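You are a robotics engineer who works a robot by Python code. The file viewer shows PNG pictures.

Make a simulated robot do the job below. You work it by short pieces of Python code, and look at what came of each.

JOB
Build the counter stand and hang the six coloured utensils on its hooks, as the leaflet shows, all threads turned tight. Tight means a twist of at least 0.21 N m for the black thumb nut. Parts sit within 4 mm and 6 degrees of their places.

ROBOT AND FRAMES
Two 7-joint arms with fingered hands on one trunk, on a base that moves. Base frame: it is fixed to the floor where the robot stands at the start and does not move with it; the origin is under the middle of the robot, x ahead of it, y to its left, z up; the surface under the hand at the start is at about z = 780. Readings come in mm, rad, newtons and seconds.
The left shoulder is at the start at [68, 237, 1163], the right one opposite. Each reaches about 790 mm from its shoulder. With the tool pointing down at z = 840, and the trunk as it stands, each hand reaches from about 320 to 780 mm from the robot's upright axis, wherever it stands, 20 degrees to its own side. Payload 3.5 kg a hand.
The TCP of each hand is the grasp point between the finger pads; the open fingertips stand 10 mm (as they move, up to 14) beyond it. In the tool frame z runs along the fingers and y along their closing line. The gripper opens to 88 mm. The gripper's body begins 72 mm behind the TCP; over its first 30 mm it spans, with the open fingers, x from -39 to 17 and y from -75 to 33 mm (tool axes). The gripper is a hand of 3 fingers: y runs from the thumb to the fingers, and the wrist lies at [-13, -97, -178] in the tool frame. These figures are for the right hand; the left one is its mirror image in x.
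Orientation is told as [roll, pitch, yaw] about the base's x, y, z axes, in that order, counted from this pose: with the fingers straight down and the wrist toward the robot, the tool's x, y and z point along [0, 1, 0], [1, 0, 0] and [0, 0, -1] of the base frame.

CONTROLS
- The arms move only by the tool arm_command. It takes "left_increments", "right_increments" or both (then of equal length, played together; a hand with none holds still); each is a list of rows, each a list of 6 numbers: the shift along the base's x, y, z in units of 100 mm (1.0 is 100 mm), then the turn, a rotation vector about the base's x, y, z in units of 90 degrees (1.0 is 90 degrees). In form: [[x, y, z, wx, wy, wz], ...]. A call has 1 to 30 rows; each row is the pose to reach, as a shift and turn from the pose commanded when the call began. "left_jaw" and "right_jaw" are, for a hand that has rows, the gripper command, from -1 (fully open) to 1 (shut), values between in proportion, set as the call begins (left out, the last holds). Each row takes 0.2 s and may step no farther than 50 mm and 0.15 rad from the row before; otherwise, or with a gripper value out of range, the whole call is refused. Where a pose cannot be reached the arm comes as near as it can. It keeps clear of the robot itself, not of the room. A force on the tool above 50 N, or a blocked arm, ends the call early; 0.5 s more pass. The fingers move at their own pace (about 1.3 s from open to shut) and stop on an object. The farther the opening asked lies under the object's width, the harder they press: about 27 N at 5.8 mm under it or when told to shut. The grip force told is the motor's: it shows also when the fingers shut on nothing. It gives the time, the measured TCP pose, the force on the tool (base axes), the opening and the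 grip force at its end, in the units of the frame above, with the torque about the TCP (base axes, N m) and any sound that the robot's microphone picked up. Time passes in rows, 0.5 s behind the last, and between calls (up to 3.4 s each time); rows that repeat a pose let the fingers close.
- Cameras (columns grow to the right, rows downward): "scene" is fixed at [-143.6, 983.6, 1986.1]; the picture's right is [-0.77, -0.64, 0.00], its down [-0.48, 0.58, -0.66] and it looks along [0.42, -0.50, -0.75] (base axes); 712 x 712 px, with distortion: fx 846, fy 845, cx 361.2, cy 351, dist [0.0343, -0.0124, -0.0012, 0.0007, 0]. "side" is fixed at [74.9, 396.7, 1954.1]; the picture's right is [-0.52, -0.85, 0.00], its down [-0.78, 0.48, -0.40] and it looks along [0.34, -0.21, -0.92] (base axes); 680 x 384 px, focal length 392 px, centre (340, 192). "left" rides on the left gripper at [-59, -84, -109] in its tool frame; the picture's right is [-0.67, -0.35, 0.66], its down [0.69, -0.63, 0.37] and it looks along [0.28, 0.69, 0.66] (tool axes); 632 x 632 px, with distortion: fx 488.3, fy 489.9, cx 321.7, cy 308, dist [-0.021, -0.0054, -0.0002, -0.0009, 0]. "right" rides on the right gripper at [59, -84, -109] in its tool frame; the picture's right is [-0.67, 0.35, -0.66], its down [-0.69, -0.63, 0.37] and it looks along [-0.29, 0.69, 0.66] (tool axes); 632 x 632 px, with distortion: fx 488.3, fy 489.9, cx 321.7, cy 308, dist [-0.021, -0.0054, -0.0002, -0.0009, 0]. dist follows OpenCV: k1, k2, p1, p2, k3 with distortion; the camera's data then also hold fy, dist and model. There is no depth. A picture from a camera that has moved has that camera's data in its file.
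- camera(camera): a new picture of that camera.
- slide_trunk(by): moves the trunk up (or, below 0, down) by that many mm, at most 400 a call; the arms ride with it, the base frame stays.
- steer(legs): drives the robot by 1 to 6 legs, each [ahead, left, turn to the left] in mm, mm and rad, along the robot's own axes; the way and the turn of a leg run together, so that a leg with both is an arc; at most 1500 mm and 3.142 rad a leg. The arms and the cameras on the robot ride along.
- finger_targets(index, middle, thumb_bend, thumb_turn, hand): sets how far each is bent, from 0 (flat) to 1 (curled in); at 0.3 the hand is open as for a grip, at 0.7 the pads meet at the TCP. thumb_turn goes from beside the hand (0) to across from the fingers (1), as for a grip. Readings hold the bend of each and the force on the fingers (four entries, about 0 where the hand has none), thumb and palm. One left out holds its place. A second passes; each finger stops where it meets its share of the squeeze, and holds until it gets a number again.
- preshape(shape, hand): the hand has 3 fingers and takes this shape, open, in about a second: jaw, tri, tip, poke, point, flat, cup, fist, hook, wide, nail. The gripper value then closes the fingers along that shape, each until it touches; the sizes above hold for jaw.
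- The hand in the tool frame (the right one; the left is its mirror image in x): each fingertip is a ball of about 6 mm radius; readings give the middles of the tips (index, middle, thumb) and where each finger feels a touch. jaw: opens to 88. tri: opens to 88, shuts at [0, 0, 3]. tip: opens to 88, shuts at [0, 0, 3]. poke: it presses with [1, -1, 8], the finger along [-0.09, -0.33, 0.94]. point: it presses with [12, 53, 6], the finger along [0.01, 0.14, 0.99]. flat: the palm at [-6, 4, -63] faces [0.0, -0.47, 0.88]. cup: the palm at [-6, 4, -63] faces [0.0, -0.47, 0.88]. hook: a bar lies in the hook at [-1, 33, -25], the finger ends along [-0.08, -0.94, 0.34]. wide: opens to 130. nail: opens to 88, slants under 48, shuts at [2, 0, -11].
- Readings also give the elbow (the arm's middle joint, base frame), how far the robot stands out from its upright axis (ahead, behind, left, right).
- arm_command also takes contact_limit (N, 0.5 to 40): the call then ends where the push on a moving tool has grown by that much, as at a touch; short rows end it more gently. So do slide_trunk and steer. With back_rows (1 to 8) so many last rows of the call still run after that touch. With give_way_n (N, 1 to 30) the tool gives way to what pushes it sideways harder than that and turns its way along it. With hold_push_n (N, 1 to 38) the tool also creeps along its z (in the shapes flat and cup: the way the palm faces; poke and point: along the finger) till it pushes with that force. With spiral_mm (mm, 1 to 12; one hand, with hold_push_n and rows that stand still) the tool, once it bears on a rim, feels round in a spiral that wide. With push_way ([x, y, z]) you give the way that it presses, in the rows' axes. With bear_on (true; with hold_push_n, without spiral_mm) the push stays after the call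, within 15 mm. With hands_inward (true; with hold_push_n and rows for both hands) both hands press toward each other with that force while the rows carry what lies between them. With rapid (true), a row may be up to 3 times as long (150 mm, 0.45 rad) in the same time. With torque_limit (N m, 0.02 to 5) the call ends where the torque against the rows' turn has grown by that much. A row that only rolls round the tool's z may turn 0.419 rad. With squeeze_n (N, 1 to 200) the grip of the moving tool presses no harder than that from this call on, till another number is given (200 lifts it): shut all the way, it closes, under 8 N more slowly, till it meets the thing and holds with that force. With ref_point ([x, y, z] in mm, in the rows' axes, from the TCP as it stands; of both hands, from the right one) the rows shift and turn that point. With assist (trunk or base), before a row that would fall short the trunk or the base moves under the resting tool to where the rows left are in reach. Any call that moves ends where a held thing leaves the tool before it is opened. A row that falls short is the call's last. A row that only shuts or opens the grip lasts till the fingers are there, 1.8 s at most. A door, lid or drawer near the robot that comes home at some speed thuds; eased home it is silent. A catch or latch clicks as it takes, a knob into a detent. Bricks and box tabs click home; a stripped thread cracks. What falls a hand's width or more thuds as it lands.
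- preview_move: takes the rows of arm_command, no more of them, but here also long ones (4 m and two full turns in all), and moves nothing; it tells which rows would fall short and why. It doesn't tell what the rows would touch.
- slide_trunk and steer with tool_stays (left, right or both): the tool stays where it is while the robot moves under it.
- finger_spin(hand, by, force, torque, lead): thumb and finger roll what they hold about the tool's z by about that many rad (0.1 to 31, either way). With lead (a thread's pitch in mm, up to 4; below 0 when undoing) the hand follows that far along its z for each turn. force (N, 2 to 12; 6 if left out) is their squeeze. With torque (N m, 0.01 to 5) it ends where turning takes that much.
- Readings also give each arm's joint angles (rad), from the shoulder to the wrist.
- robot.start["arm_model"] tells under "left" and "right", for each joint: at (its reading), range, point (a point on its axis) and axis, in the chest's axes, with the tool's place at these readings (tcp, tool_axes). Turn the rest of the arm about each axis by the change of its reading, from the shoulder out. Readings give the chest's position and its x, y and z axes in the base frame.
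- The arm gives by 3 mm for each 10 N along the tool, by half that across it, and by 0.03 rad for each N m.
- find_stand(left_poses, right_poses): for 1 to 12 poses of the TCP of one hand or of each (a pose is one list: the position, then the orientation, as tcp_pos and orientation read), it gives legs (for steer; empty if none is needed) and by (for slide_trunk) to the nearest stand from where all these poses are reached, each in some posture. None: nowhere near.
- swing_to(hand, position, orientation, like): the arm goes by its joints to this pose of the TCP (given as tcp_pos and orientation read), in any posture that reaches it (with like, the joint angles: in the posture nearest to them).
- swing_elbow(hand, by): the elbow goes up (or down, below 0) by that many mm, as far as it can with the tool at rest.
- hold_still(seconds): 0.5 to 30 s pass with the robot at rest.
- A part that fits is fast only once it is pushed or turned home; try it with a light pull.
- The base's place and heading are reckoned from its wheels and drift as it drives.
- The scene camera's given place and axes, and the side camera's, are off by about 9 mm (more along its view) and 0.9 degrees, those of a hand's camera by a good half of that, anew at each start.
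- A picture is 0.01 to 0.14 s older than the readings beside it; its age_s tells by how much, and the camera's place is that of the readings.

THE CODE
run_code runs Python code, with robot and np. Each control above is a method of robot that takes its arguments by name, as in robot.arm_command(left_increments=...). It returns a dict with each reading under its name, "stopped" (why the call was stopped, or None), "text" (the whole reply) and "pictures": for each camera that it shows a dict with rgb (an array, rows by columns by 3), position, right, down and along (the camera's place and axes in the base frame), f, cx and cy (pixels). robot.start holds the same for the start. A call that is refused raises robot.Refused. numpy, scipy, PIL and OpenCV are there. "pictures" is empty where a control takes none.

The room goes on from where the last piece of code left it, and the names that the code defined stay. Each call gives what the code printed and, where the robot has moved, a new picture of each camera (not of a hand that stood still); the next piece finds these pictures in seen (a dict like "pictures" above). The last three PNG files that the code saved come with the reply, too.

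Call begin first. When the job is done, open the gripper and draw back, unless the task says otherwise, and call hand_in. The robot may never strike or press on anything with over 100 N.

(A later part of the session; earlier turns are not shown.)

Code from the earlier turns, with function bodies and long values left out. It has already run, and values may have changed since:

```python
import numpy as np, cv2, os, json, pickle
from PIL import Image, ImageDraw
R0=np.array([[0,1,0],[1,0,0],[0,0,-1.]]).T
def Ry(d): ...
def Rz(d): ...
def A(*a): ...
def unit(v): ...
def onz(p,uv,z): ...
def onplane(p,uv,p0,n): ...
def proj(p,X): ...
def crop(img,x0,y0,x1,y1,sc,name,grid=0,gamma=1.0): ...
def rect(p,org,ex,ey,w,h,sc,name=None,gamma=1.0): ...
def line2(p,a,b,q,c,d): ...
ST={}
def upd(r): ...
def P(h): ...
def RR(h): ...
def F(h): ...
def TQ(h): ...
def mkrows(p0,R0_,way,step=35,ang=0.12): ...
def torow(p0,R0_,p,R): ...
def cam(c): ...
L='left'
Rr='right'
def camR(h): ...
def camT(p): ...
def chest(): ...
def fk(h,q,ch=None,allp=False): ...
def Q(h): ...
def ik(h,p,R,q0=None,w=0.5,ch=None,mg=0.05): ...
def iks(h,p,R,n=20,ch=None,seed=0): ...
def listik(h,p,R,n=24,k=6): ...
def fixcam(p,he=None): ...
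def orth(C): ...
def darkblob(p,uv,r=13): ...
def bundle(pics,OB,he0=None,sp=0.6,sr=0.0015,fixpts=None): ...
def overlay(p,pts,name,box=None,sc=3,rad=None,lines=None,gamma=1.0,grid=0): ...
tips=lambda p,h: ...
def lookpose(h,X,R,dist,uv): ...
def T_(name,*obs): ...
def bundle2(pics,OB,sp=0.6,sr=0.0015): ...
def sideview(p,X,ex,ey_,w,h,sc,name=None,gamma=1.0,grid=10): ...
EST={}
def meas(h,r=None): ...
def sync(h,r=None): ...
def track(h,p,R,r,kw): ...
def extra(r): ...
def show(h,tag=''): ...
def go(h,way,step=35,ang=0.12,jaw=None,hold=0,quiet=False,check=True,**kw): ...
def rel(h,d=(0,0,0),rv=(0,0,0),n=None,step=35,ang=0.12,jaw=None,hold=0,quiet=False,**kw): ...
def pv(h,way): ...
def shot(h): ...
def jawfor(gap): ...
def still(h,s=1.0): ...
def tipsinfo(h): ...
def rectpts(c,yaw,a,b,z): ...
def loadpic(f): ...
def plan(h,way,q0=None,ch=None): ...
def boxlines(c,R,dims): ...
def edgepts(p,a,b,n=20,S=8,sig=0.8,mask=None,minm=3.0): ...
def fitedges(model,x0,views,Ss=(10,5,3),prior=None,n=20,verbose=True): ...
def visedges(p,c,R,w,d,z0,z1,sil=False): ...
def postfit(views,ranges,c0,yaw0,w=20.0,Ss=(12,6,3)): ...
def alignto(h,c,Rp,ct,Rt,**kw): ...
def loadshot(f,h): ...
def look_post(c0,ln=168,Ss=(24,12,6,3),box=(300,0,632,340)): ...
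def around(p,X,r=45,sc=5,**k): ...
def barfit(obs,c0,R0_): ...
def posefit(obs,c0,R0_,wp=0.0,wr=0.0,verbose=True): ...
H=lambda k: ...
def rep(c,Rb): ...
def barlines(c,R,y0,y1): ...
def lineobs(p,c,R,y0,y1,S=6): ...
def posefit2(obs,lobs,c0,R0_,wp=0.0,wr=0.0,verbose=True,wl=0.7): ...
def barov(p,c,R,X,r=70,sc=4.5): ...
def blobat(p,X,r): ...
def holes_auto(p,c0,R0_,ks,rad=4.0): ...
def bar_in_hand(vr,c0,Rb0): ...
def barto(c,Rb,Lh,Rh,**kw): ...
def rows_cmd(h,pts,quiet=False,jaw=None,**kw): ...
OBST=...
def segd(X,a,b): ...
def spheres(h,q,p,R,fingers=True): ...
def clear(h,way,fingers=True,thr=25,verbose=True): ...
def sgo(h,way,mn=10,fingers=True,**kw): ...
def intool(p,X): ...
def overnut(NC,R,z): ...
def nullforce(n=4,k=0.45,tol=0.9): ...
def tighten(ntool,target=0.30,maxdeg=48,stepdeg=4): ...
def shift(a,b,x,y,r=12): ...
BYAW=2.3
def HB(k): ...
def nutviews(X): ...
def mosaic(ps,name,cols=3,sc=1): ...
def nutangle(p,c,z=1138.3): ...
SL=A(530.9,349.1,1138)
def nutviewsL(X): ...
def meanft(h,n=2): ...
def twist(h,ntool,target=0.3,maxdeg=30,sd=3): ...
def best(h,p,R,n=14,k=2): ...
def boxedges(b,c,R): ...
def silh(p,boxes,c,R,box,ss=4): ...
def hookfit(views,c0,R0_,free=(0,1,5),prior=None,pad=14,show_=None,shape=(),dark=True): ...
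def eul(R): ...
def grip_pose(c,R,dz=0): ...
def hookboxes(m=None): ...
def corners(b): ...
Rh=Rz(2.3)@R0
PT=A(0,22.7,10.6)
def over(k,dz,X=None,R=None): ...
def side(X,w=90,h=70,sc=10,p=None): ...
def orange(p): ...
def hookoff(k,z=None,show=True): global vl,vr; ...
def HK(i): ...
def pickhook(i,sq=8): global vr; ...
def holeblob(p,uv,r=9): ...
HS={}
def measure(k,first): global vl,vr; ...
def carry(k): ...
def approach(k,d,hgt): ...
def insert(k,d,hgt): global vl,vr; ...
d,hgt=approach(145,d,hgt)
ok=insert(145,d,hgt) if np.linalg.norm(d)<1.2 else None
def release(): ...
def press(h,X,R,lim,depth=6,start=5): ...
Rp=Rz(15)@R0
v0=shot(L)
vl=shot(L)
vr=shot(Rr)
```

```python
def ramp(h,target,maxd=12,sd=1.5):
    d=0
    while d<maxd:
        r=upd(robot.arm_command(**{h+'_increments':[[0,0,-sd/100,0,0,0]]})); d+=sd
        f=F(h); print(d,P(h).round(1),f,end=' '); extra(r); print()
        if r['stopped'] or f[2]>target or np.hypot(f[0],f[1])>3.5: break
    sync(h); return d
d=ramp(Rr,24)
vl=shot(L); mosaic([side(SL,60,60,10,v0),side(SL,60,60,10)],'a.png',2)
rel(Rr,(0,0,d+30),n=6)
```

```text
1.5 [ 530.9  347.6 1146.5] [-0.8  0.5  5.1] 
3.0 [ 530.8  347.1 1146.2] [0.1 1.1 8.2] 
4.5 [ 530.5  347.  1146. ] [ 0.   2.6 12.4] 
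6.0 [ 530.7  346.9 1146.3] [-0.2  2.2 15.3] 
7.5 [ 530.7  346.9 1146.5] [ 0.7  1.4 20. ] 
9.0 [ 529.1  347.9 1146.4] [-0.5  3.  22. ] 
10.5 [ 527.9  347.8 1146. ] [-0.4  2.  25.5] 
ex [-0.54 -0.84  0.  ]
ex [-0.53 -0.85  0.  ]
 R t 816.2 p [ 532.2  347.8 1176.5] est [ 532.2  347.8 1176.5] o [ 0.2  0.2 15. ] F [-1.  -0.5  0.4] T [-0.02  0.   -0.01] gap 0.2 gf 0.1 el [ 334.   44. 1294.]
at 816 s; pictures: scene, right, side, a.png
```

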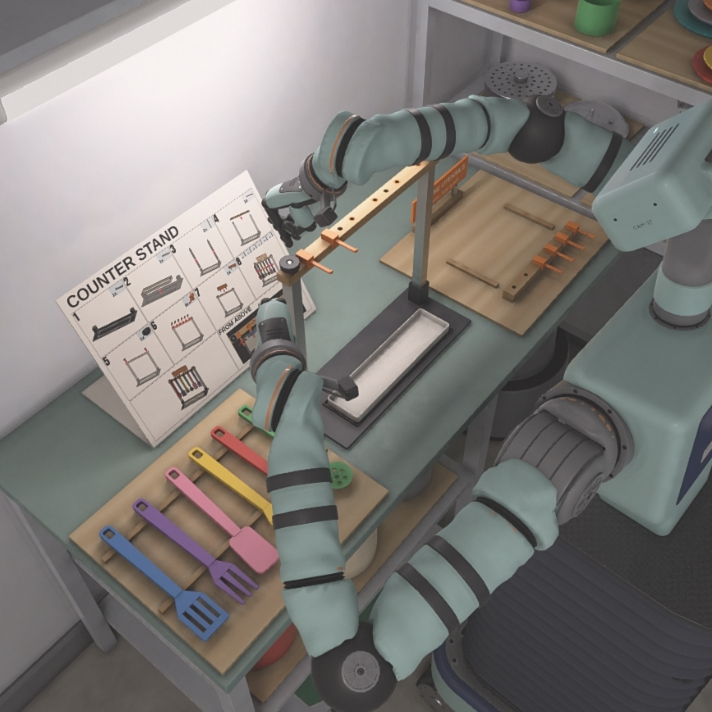

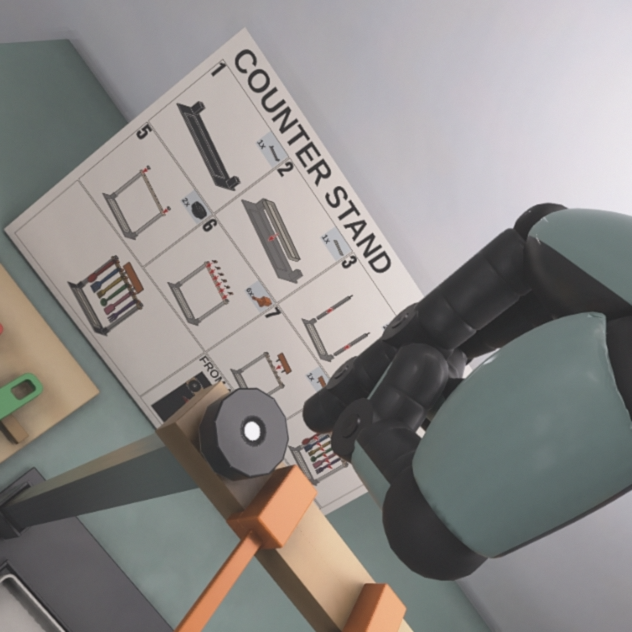

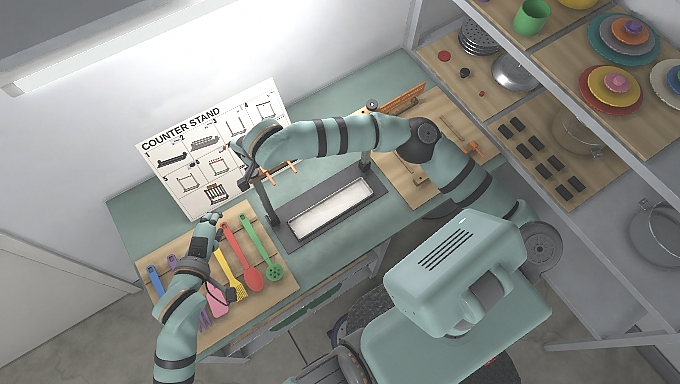

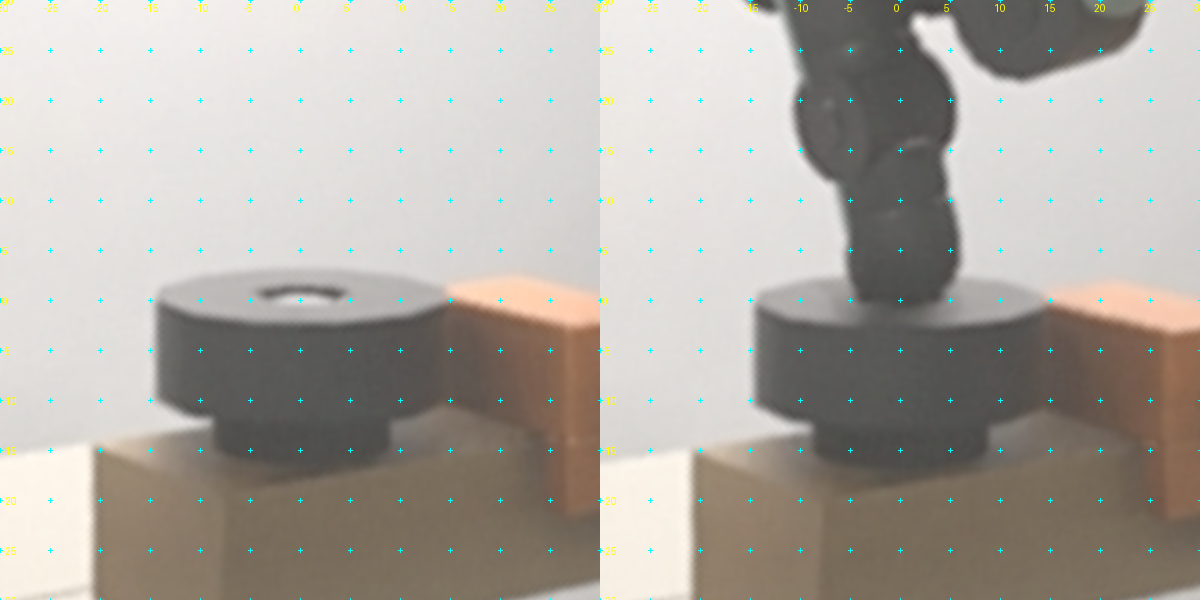

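```python
def addhook(k): OBST['hook%d'%k]=(HB(k)+A(0,0,5),HB(k)+Rz(BYAW)@A(-53,0,5),7)
addhook(145); addhook(87); HS['free']=[58,29,-29,-58,-87,-145]
go(Rr,(A(500,250,1200),Rh),quiet=True)
r=upd(robot.preshape(shape='tip',hand=Rr)); sync(Rr)
pickhook(2)
def watch(k,yaw=-38,pit=-36,d=295):
    Rw=Rz(yaw)@Ry(pit)@R0; pw=lookpose(L,HB(k),Rw,d,(480,240)); print(pw)
    sgo(L,[((EST[L][0]+pw)/2+A(-10,0,10),Rw),(pw,Rw)],mn=15)
watch(29)
```

```text
clear right {'postR': (20, 'fing', [450.0, 3.0, 1120.0]), 'bar': (23, 'fing', [448.0, -9.0, 1100.0])}
hook [ 412.5 -209.6  811.5] [0.  0.  2.4] 40
  in tool [-1.2 23.   9.8] [0.  0.  2.5] 70
  arm tip x in tool -1.3
  now [ 0.5 22.3  9.2] 0.4
 R t 828.8 p [ 391.4 -211.6  819.8] est [ 390.4 -211.6  820.7] o [-0.2 -0.3  2.4] F [-0.7  0.   0.1] T [ 0.    0.   -0.01] gap 59.4 gf 7.9 el [ 121. -352. 1197.] 
   tips [[-0.1, 35.0, 2.9], [-7.8, -3.4, -47.6], [0.7, -37.0, 2.4]] ff [7.2, 0.0, 0.0, 0.0, 8.0, 0.1] bend [0.44, 1.0, 0.42, 1.0]
   [[0.5, 31.1, 3.2], None, [-0.2, -33.8, 1.8]]
   tips [[-0.1, 35.0, 2.9], [-7.2, -2.1, -49.4], [0.7, -37.0, 2.4]] ff [7.8, 0.0, 0.1, 0.0, 8.0, 0.0] bend [0.43, 1.0, 0.42, 1.0]
[ 455.286  356.46  1160.698]
 L t 832.7 p [ 454.7  356.7 1160. ] est [ 455.1  356.5 1160.5] o [ -0.1 -35.9 -37.8] F [ 0.   0.5 -0.1] T [-0.02 -0.01 -0.01] gap 20.5 gf 0.0 el [ 168.  703. 1145.]
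at 833 s; pictures: scene, right, left, side, m.png
```

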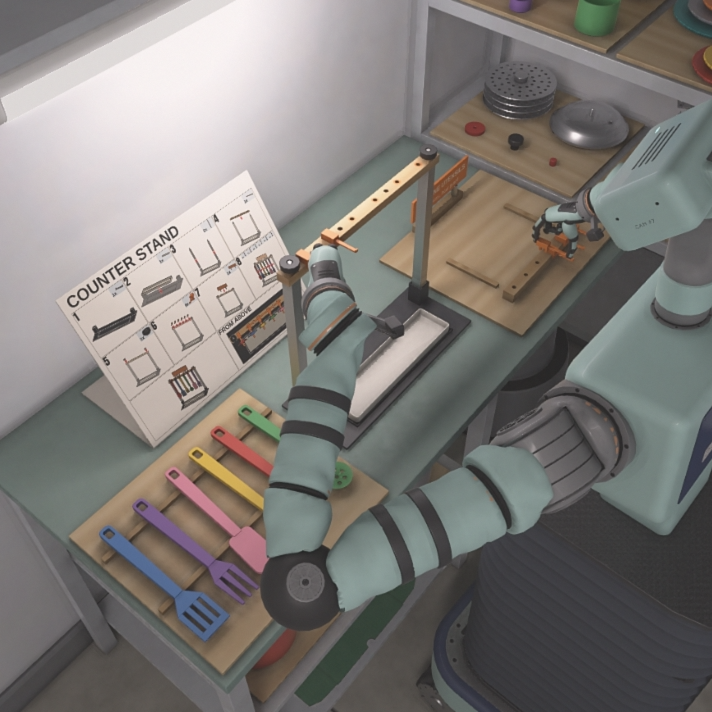

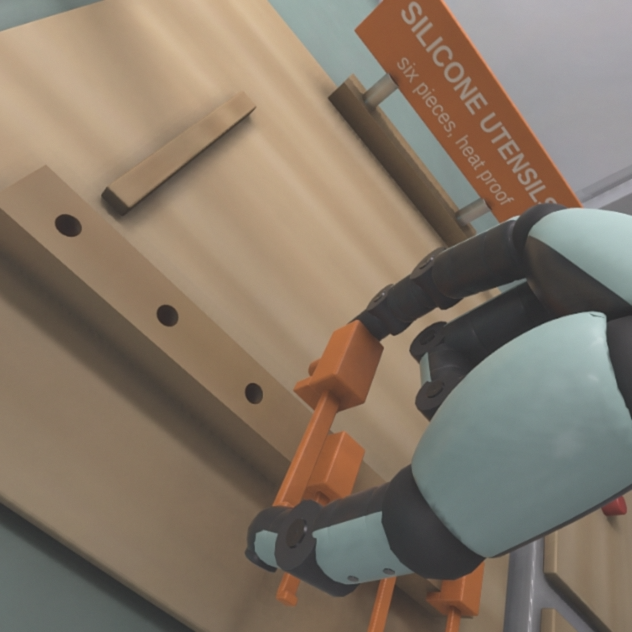

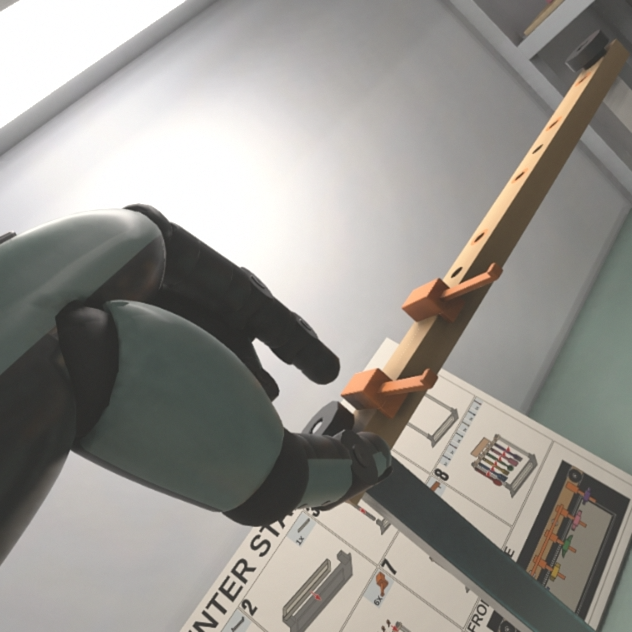

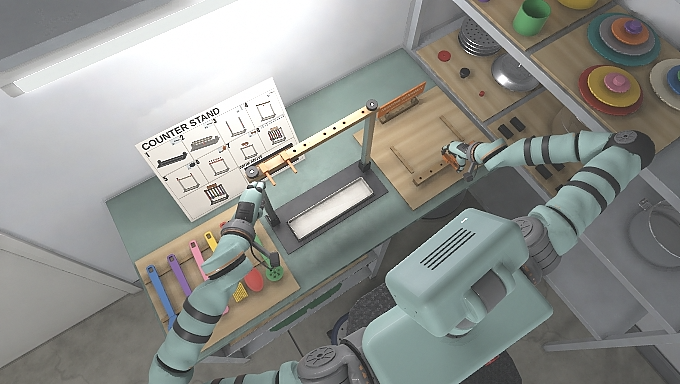

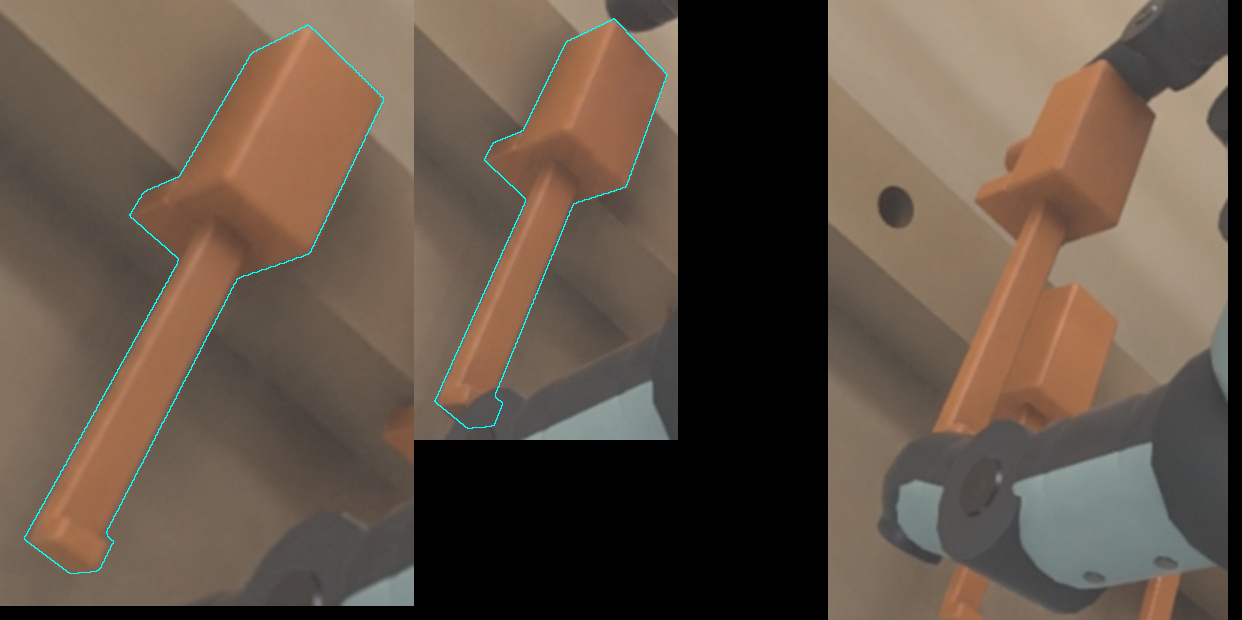

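```python
d,hgt=carry(29)
assert np.linalg.norm(d)<4 and 12<hgt<22
d,hgt=approach(29,d,hgt)
ok=insert(29,d,hgt) if np.linalg.norm(d)<1.2 else None; print(ok)
```

```text
clear right {'shelf': (22, 'uarm', [397.0, -195.0, 881.0])}
   tips [[-0.1, 35.0, 2.9], [-7.2, -2.1, -49.4], [0.7, -37.0, 2.4]] ff [7.6, 0.0, 0.1, 0.1, 7.7, 0.0] bend [0.44, 1.0, 0.42, 1.0]
  left hole px [479.3 235.5] 27
  hook in tool [-0.8 24.6 10. ] [-0.1  0.5  2.7]
  height 19.3 left offset 0.4 (right cam says -0.2) right [0.1 0.1] use [-0.1 -0.2] [58, 29]
ex [-0.64 -0.77  0.  ]
  height 1.6 left offset 0.2 (right cam says -0.4) right [ 0.7 -0. ] use [ 0.4 -0.4] [58]
ex [-0.64 -0.76  0.  ]
 R t 844.7 p [ 513.4  204.9 1131.2] est [ 513.4  204.9 1131.2] o [0.2 0.  2.4] F [ 0.  -0.3  3.1] T [ 0.01 -0.09 -0.02] gap 58.9 gf 7.5 el [ 343.  -92. 1295.] STOP: stopped in row 16 (right hand): the force on the tool changed by as much as was asked; the commanded pose now lies on the row's line, as far along as 
   tips [[-0.1, 35.0, 2.9], [-7.2, -2.1, -49.4], [0.7, -37.0, 2.4]] ff [8.4, 0.0, 0.1, 0.1, 7.6, 0.1] bend [0.44, 1.0, 0.42, 1.0]
went 17.2 of 15.1
ex [-0.64 -0.76  0.  ]
True
at 845 s; pictures: scene, right, side, m.png, a.png
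```

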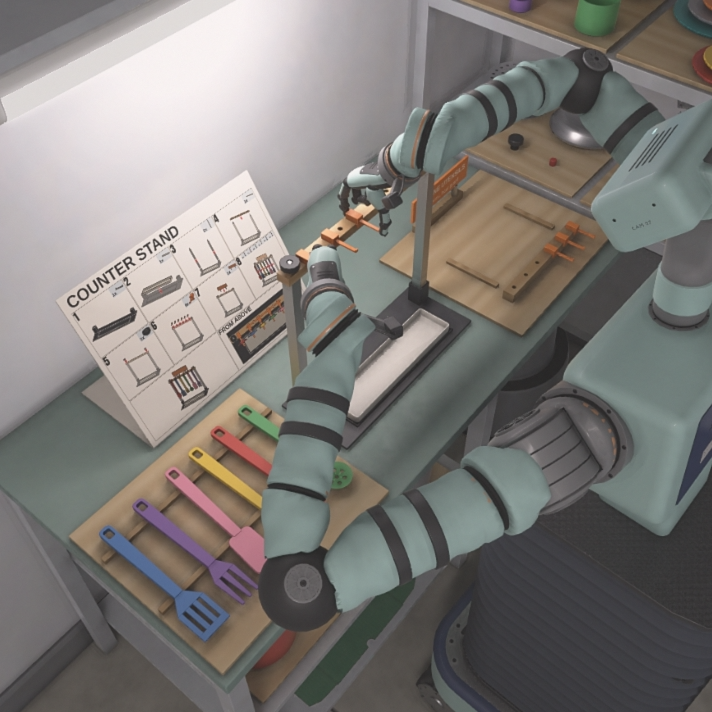

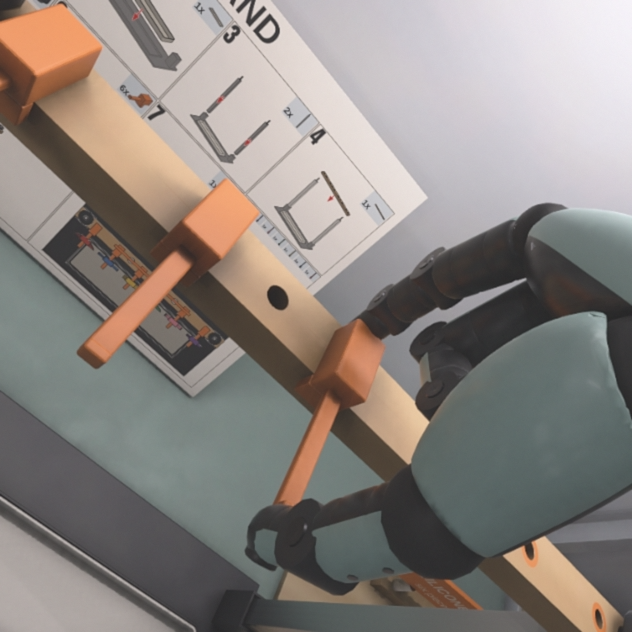

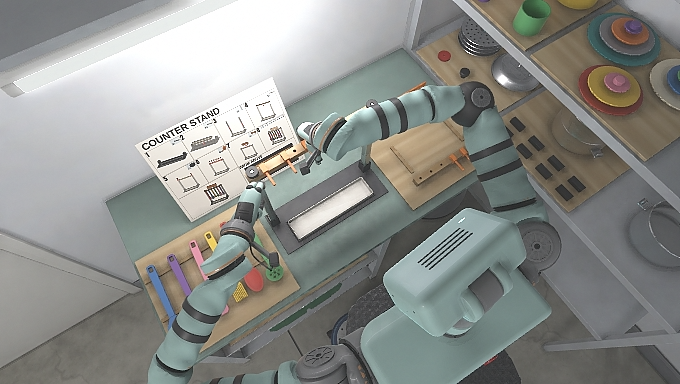

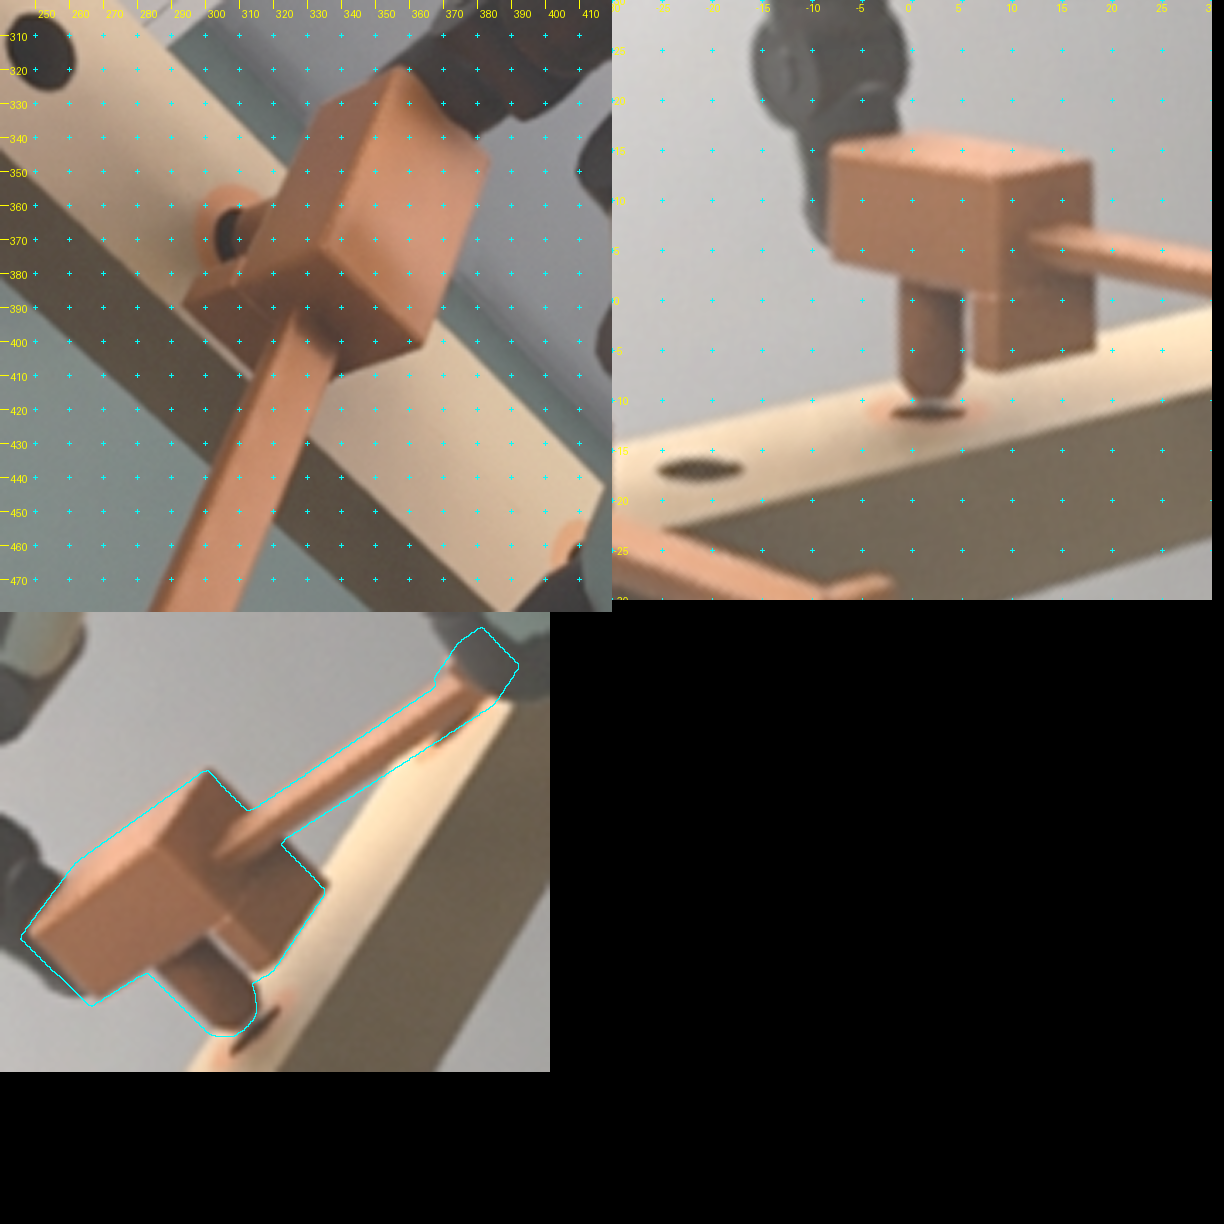

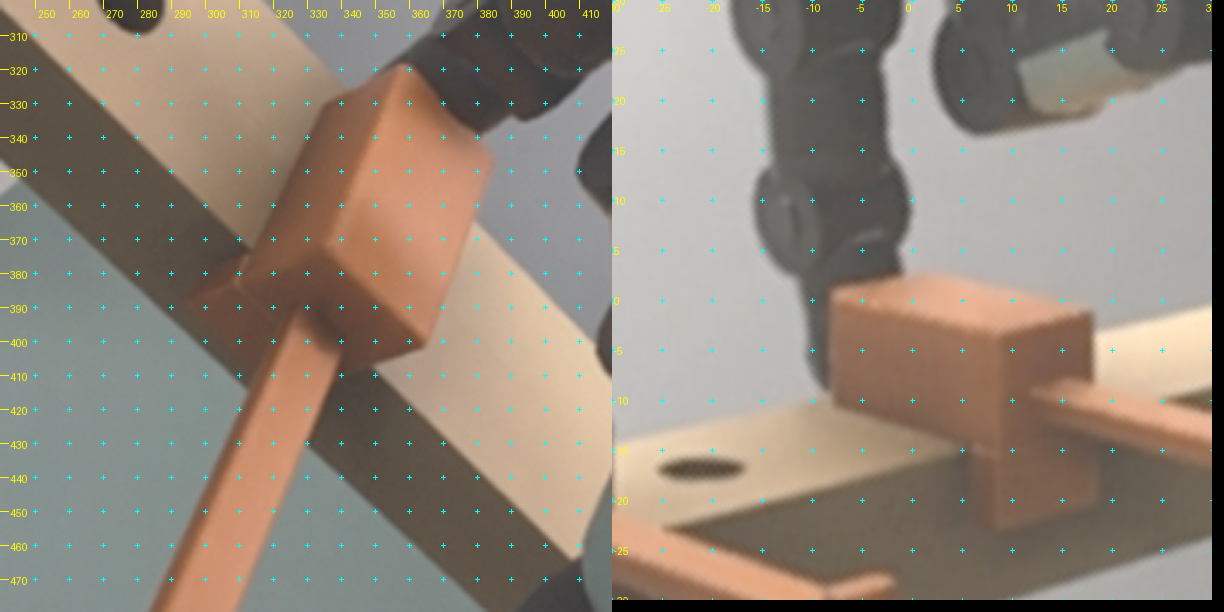

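```python
def snaphook(k):
    rel(Rr,(0,0,0.8),n=1,hold=3,jaw=jawfor(76),quiet=True)
    rel(Rr,(0,0,25),n=3,quiet=True)
    go(Rr,(HB(k)+A(6,0,35),Rh),jaw=0.75,hold=5,quiet=True)
    r=press(Rr,HB(k)+A(6,0,11.5),Rh,7,depth=5,start=6)
    rel(Rr,(0,0,35),n=3,quiet=True)
    return 'snap' in r['text']
print(snaphook(29)); addhook(29); HS['free']=[58,-29,-58,-87,-145]
vr=shot(Rr)
```

```text
R t 853.1 p [ 542.7  207.3 1146.8] est [ 542.7  207.3 1146.8] o [-0.3  0.   2.4] F [-0.1  0.4  2.8] T [ 0.02  0.01 -0.04] gap 10.7 gf 0.0 el [ 346.  -79. 1294.] STOP: stopped in row 14 (right hand): the force on the tool changed by as much as was asked; the commanded pose now lies on the row's line, as far along as 
   | heard: snap
   went 4.7
True
at 854 s; pictures: scene, right, side
```

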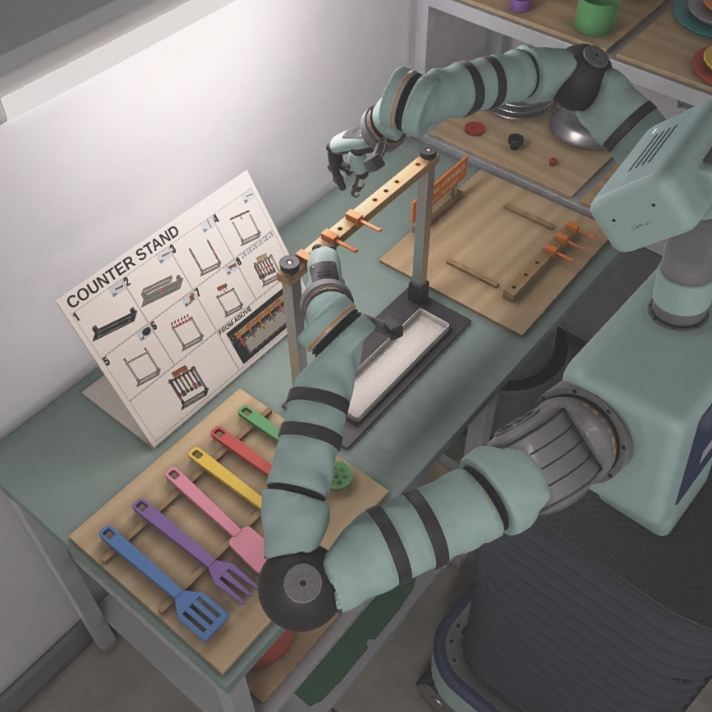

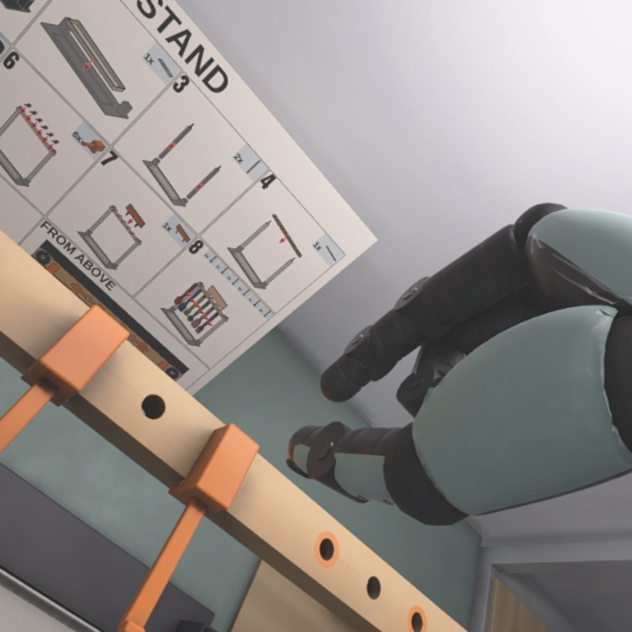

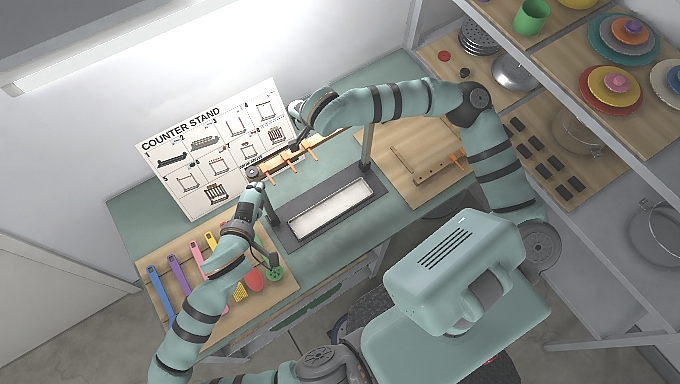

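```python
def measure(k,first):
    global vr,vl
    vr=shot(Rr); vl=shot(L); vr['th']=0.062; vr['tw']=0.04; vl['nofing']=0; ims=[]
    c0=vr['tcp']+vr['Rm']@PT
    cl,Rl_,res=hookfit([vl],c0,Rz(BYAW),free=(0,2,4),show_=ims,pad=5,prior=[3,3,3,1,1,1])
    if first: HS['ul'],n=holeblob(vl,proj(vl,HB(k))); print('  left hole px',HS['ul'].round(1),n)
    n=unit(np.r_[(vl['position']-HB(k))[:2],0]); ex=np.cross(A(0,0,1),n)
    Xl=onplane(vl,HS['ul'],HB(k),n); tl=onplane(vl,proj(vl,cl+Rl_@A(0,0,-13.5)),HB(k),n)
    dl=(Xl-tl)@ex-0.3; hgt=tl[2]-Xl[2]
    if first:
        c0[2]=1123.6+hgt+13.5; c0[2]=(c0[2]+(vr['tcp']+vr['Rm']@PT)[2])/2
        cr,Rr_,res=hookfit([vr],c0,Rl_,free=(0,1,3,5),show_=ims,pad=5,prior=[3,3,3,0.2,1,1])
        tr=cr+Rr_@A(0,0,-13.5); HS['tip']=intool(vr,tr); print('  hook in tool',intool(vr,cr).round(1),eul(Rr_).round(1))
    tr=vr['tcp']+vr['Rm']@HS['tip']; zb=tr[2]-hgt
    ks=[k] if first else [kk for kk in HS['free'] if abs(kk-k)==29]
    ref={kk:onz(vr,darkblob(vr,proj(vr,HB(kk)),13)[0],zb)+Rz(BYAW)@A(0,k-kk,0) for kk in ks}
    if not first and k==-145:
        uv=proj(vr,HB(-171.8)+A(0,0,14.4)); ref[-171.8]=onz(vr,darkblob({'rgb':255-vr['rgb']},uv,10)[0],zb+14.4)+Rz(BYAW)@A(0,26.8,0)
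    if not ref: dr=np.zeros(3); d=ex*dl
    else: dr=np.mean(list(ref.values()),0)-tr; dr[2]=0; d=dr+ex*(dl-dr@ex)*0.7
    print('  height %.1f left offset %.1f (right cam says %.1f) right'%(hgt,dl,dr@ex),dr[:2].round(1),'use',d[:2].round(1),list(ref))
    mosaic([crop(vr,240,300,420,480,3.4,None,10,0.8),side(HB(k)+A(0,0,12),60,60,10)]+ims,'m.png',2)
    return d,hgt
pickhook(3); Image.open('m.png').save('b.png')
watch(-29)
d,hgt=carry(-29)
```

```text
hook [ 414.3 -253.4  811.5] [0.  0.  2.5] 39
  in tool [ 0.3 23.8  9.8] [0.  0.  2.5] 88
  arm tip x in tool -0.1
 R t 863.8 p [ 390.9 -255.1  820.8] est [ 391.  -254.7  821.2] o [0.2 0.1 2.2] F [-0.2  0.6  0. ] T [ 0.02 -0.01 -0.03] gap 61.3 gf 8.2 el [ 112. -352. 1210.] 
   tips [[0.4, 34.5, 3.6], [-6.3, -2.6, -47.1], [-0.3, -37.6, 2.6]] ff [6.9, 0.1, 0.0, 0.0, 6.8, 0.0] bend [0.43, 0.99, 0.41, 1.0]
   [[0.3, 31.2, 3.5], None, [-0.3, -33.3, 3.1]]
   tips [[0.4, 34.5, 3.6], [-6.9, -1.2, -48.9], [-0.3, -37.6, 2.6]] ff [7.2, 0.0, 0.1, 0.0, 7.2, 0.1] bend [0.43, 1.0, 0.41, 1.0]
[ 457.614  298.506 1160.698]
 L t 867.8 p [ 459.5  299.5 1158.8] est [ 458.1  298.8 1160.2] o [ -0.1 -35.7 -37.8] F [ 0.1 -0.3 -0.5] T [ 0.01 -0.01 -0.01] gap 20.5 gf 0.0 el [ 228.  671. 1134.] 
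   clear right {'shelf': (22, 'uarm', [396.0, -237.0, 878.0])}
   tips [[0.4, 34.5, 3.6], [-6.9, -1.2, -48.9], [-0.3, -37.6, 2.6]] ff [6.7, 0.0, 0.1, 0.1, 6.8, 0.0] bend [0.43, 1.0, 0.4, 1.0]
  left hole px [480.8 231.1] 26
  hook in tool [-0.3 24.4 10.3] [-0.2 -0.4  3.1]
  height 17.6 left offset 1.5 (right cam says 1.3) right [-1.7 -0.3] use [-1.8 -0.4] [-29]
ex [-0.65 -0.76  0.  ]
at 873 s; pictures: scene, right, left, side, b.png, m.png
```

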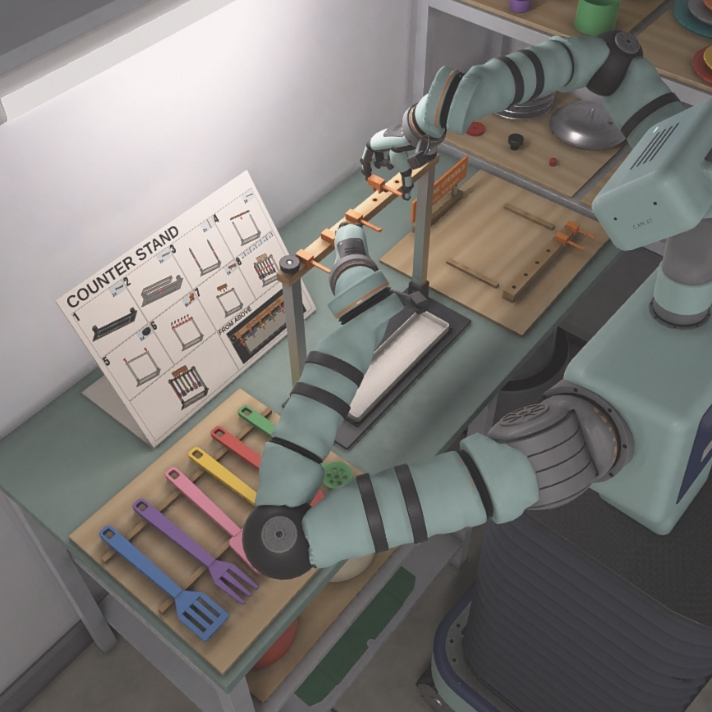

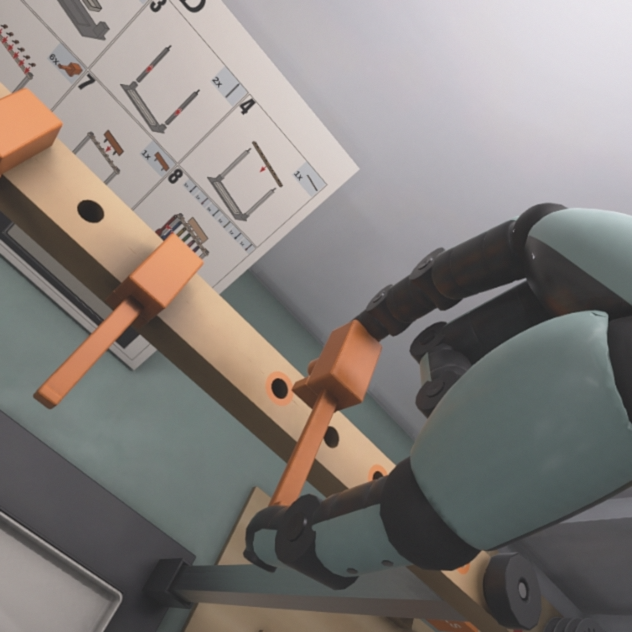

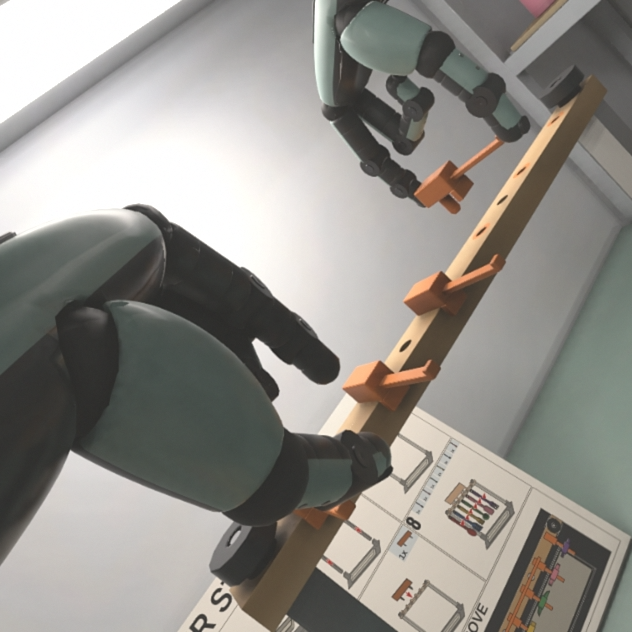

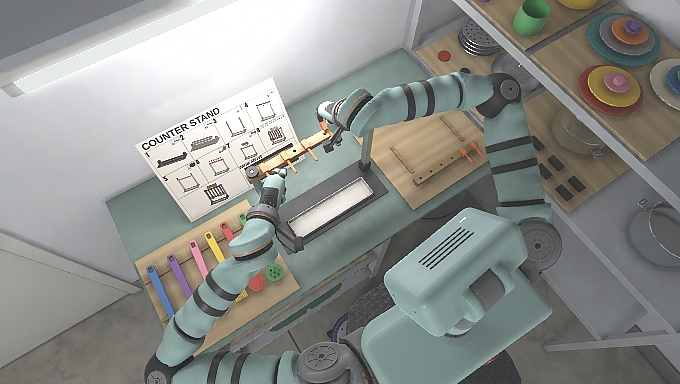

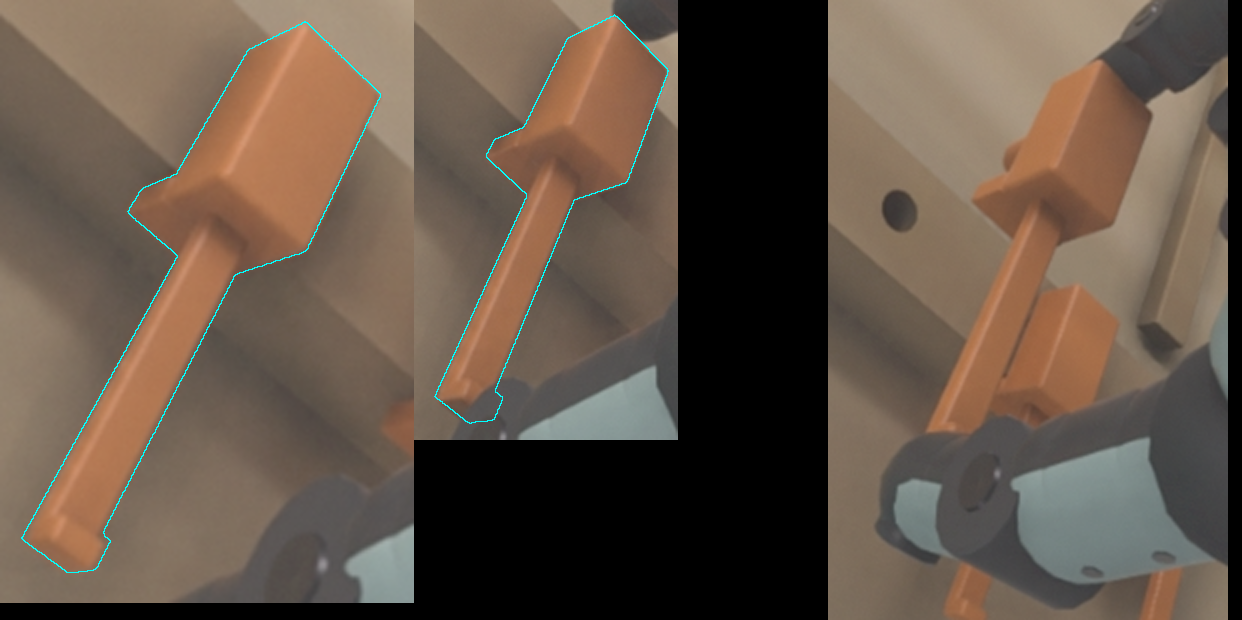

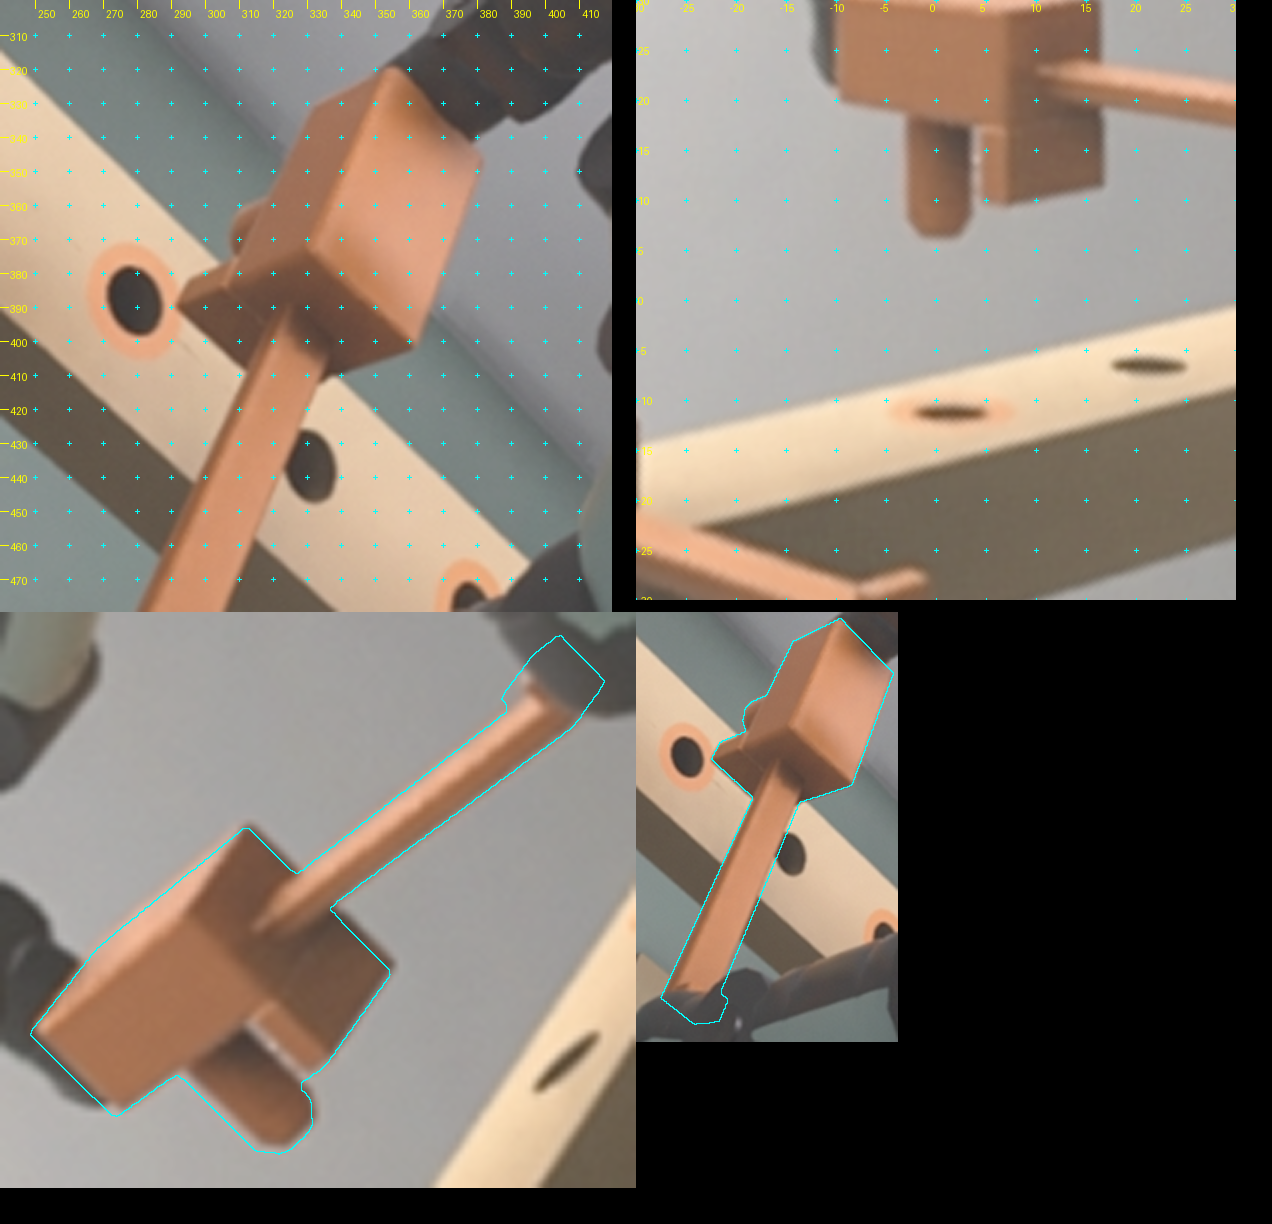

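```python
def finish(k,d,hgt):
    d,hgt=approach(k,d,hgt)
    assert np.linalg.norm(d)<1.2
    ok=insert(k,d,hgt); snapped='snap' in ST['text']
    if not ok: print('NOT IN'); return False
    if snapped: release()
    else: snapped=snaphook(k)
    print('snapped',snapped); addhook(k); HS['free'].remove(k); return snapped
finish(-29,d,hgt)
```

```text
height 2.5 left offset -0.5 (right cam says -0.8) right [-0.1  1.1] use [-0.2  1. ] [-58]
ex [-0.65 -0.76  0.  ]
  height 1.8 left offset -0.1 (right cam says -0.3) right [ 0.5 -0.1] use [ 0.4 -0.2] [-58]
ex [-0.65 -0.76  0.  ]
 R t 879.7 p [ 514.4  147.1 1133. ] est [ 514.5  147.3 1133. ] o [ 0.  -0.2  2.6] F [0.  0.3 0.9] T [0.02 0.03 0.  ] gap 62.0 gf 8.6 el [ 332. -146. 1294.] 
   tips [[0.0, 34.4, 4.2], [-6.9, -1.2, -48.9], [-0.3, -37.6, 2.6]] ff [6.8, 0.0, 0.0, 0.1, 6.5, 0.0] bend [0.43, 1.0, 0.4, 1.0]
went 16.3 of 15.3
ex [-0.65 -0.76  0.  ]
 R t 888.4 p [ 545.2  148.6 1145.6] est [ 545.2  148.6 1145.6] o [-0.1 -0.1  2.1] F [ 0.3 -0.5  1.9] T [-0.03  0.02  0.01] gap 14.7 gf 0.1 el [ 335. -130. 1292.] STOP: stopped in row 14 (right hand): the force on the tool changed by as much as was asked; the commanded pose now lies on the row's line, as far along as 
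   | heard: snap
   went 3.3
snapped True
at 889 s; pictures: scene, right, side, m.png, a.png
```

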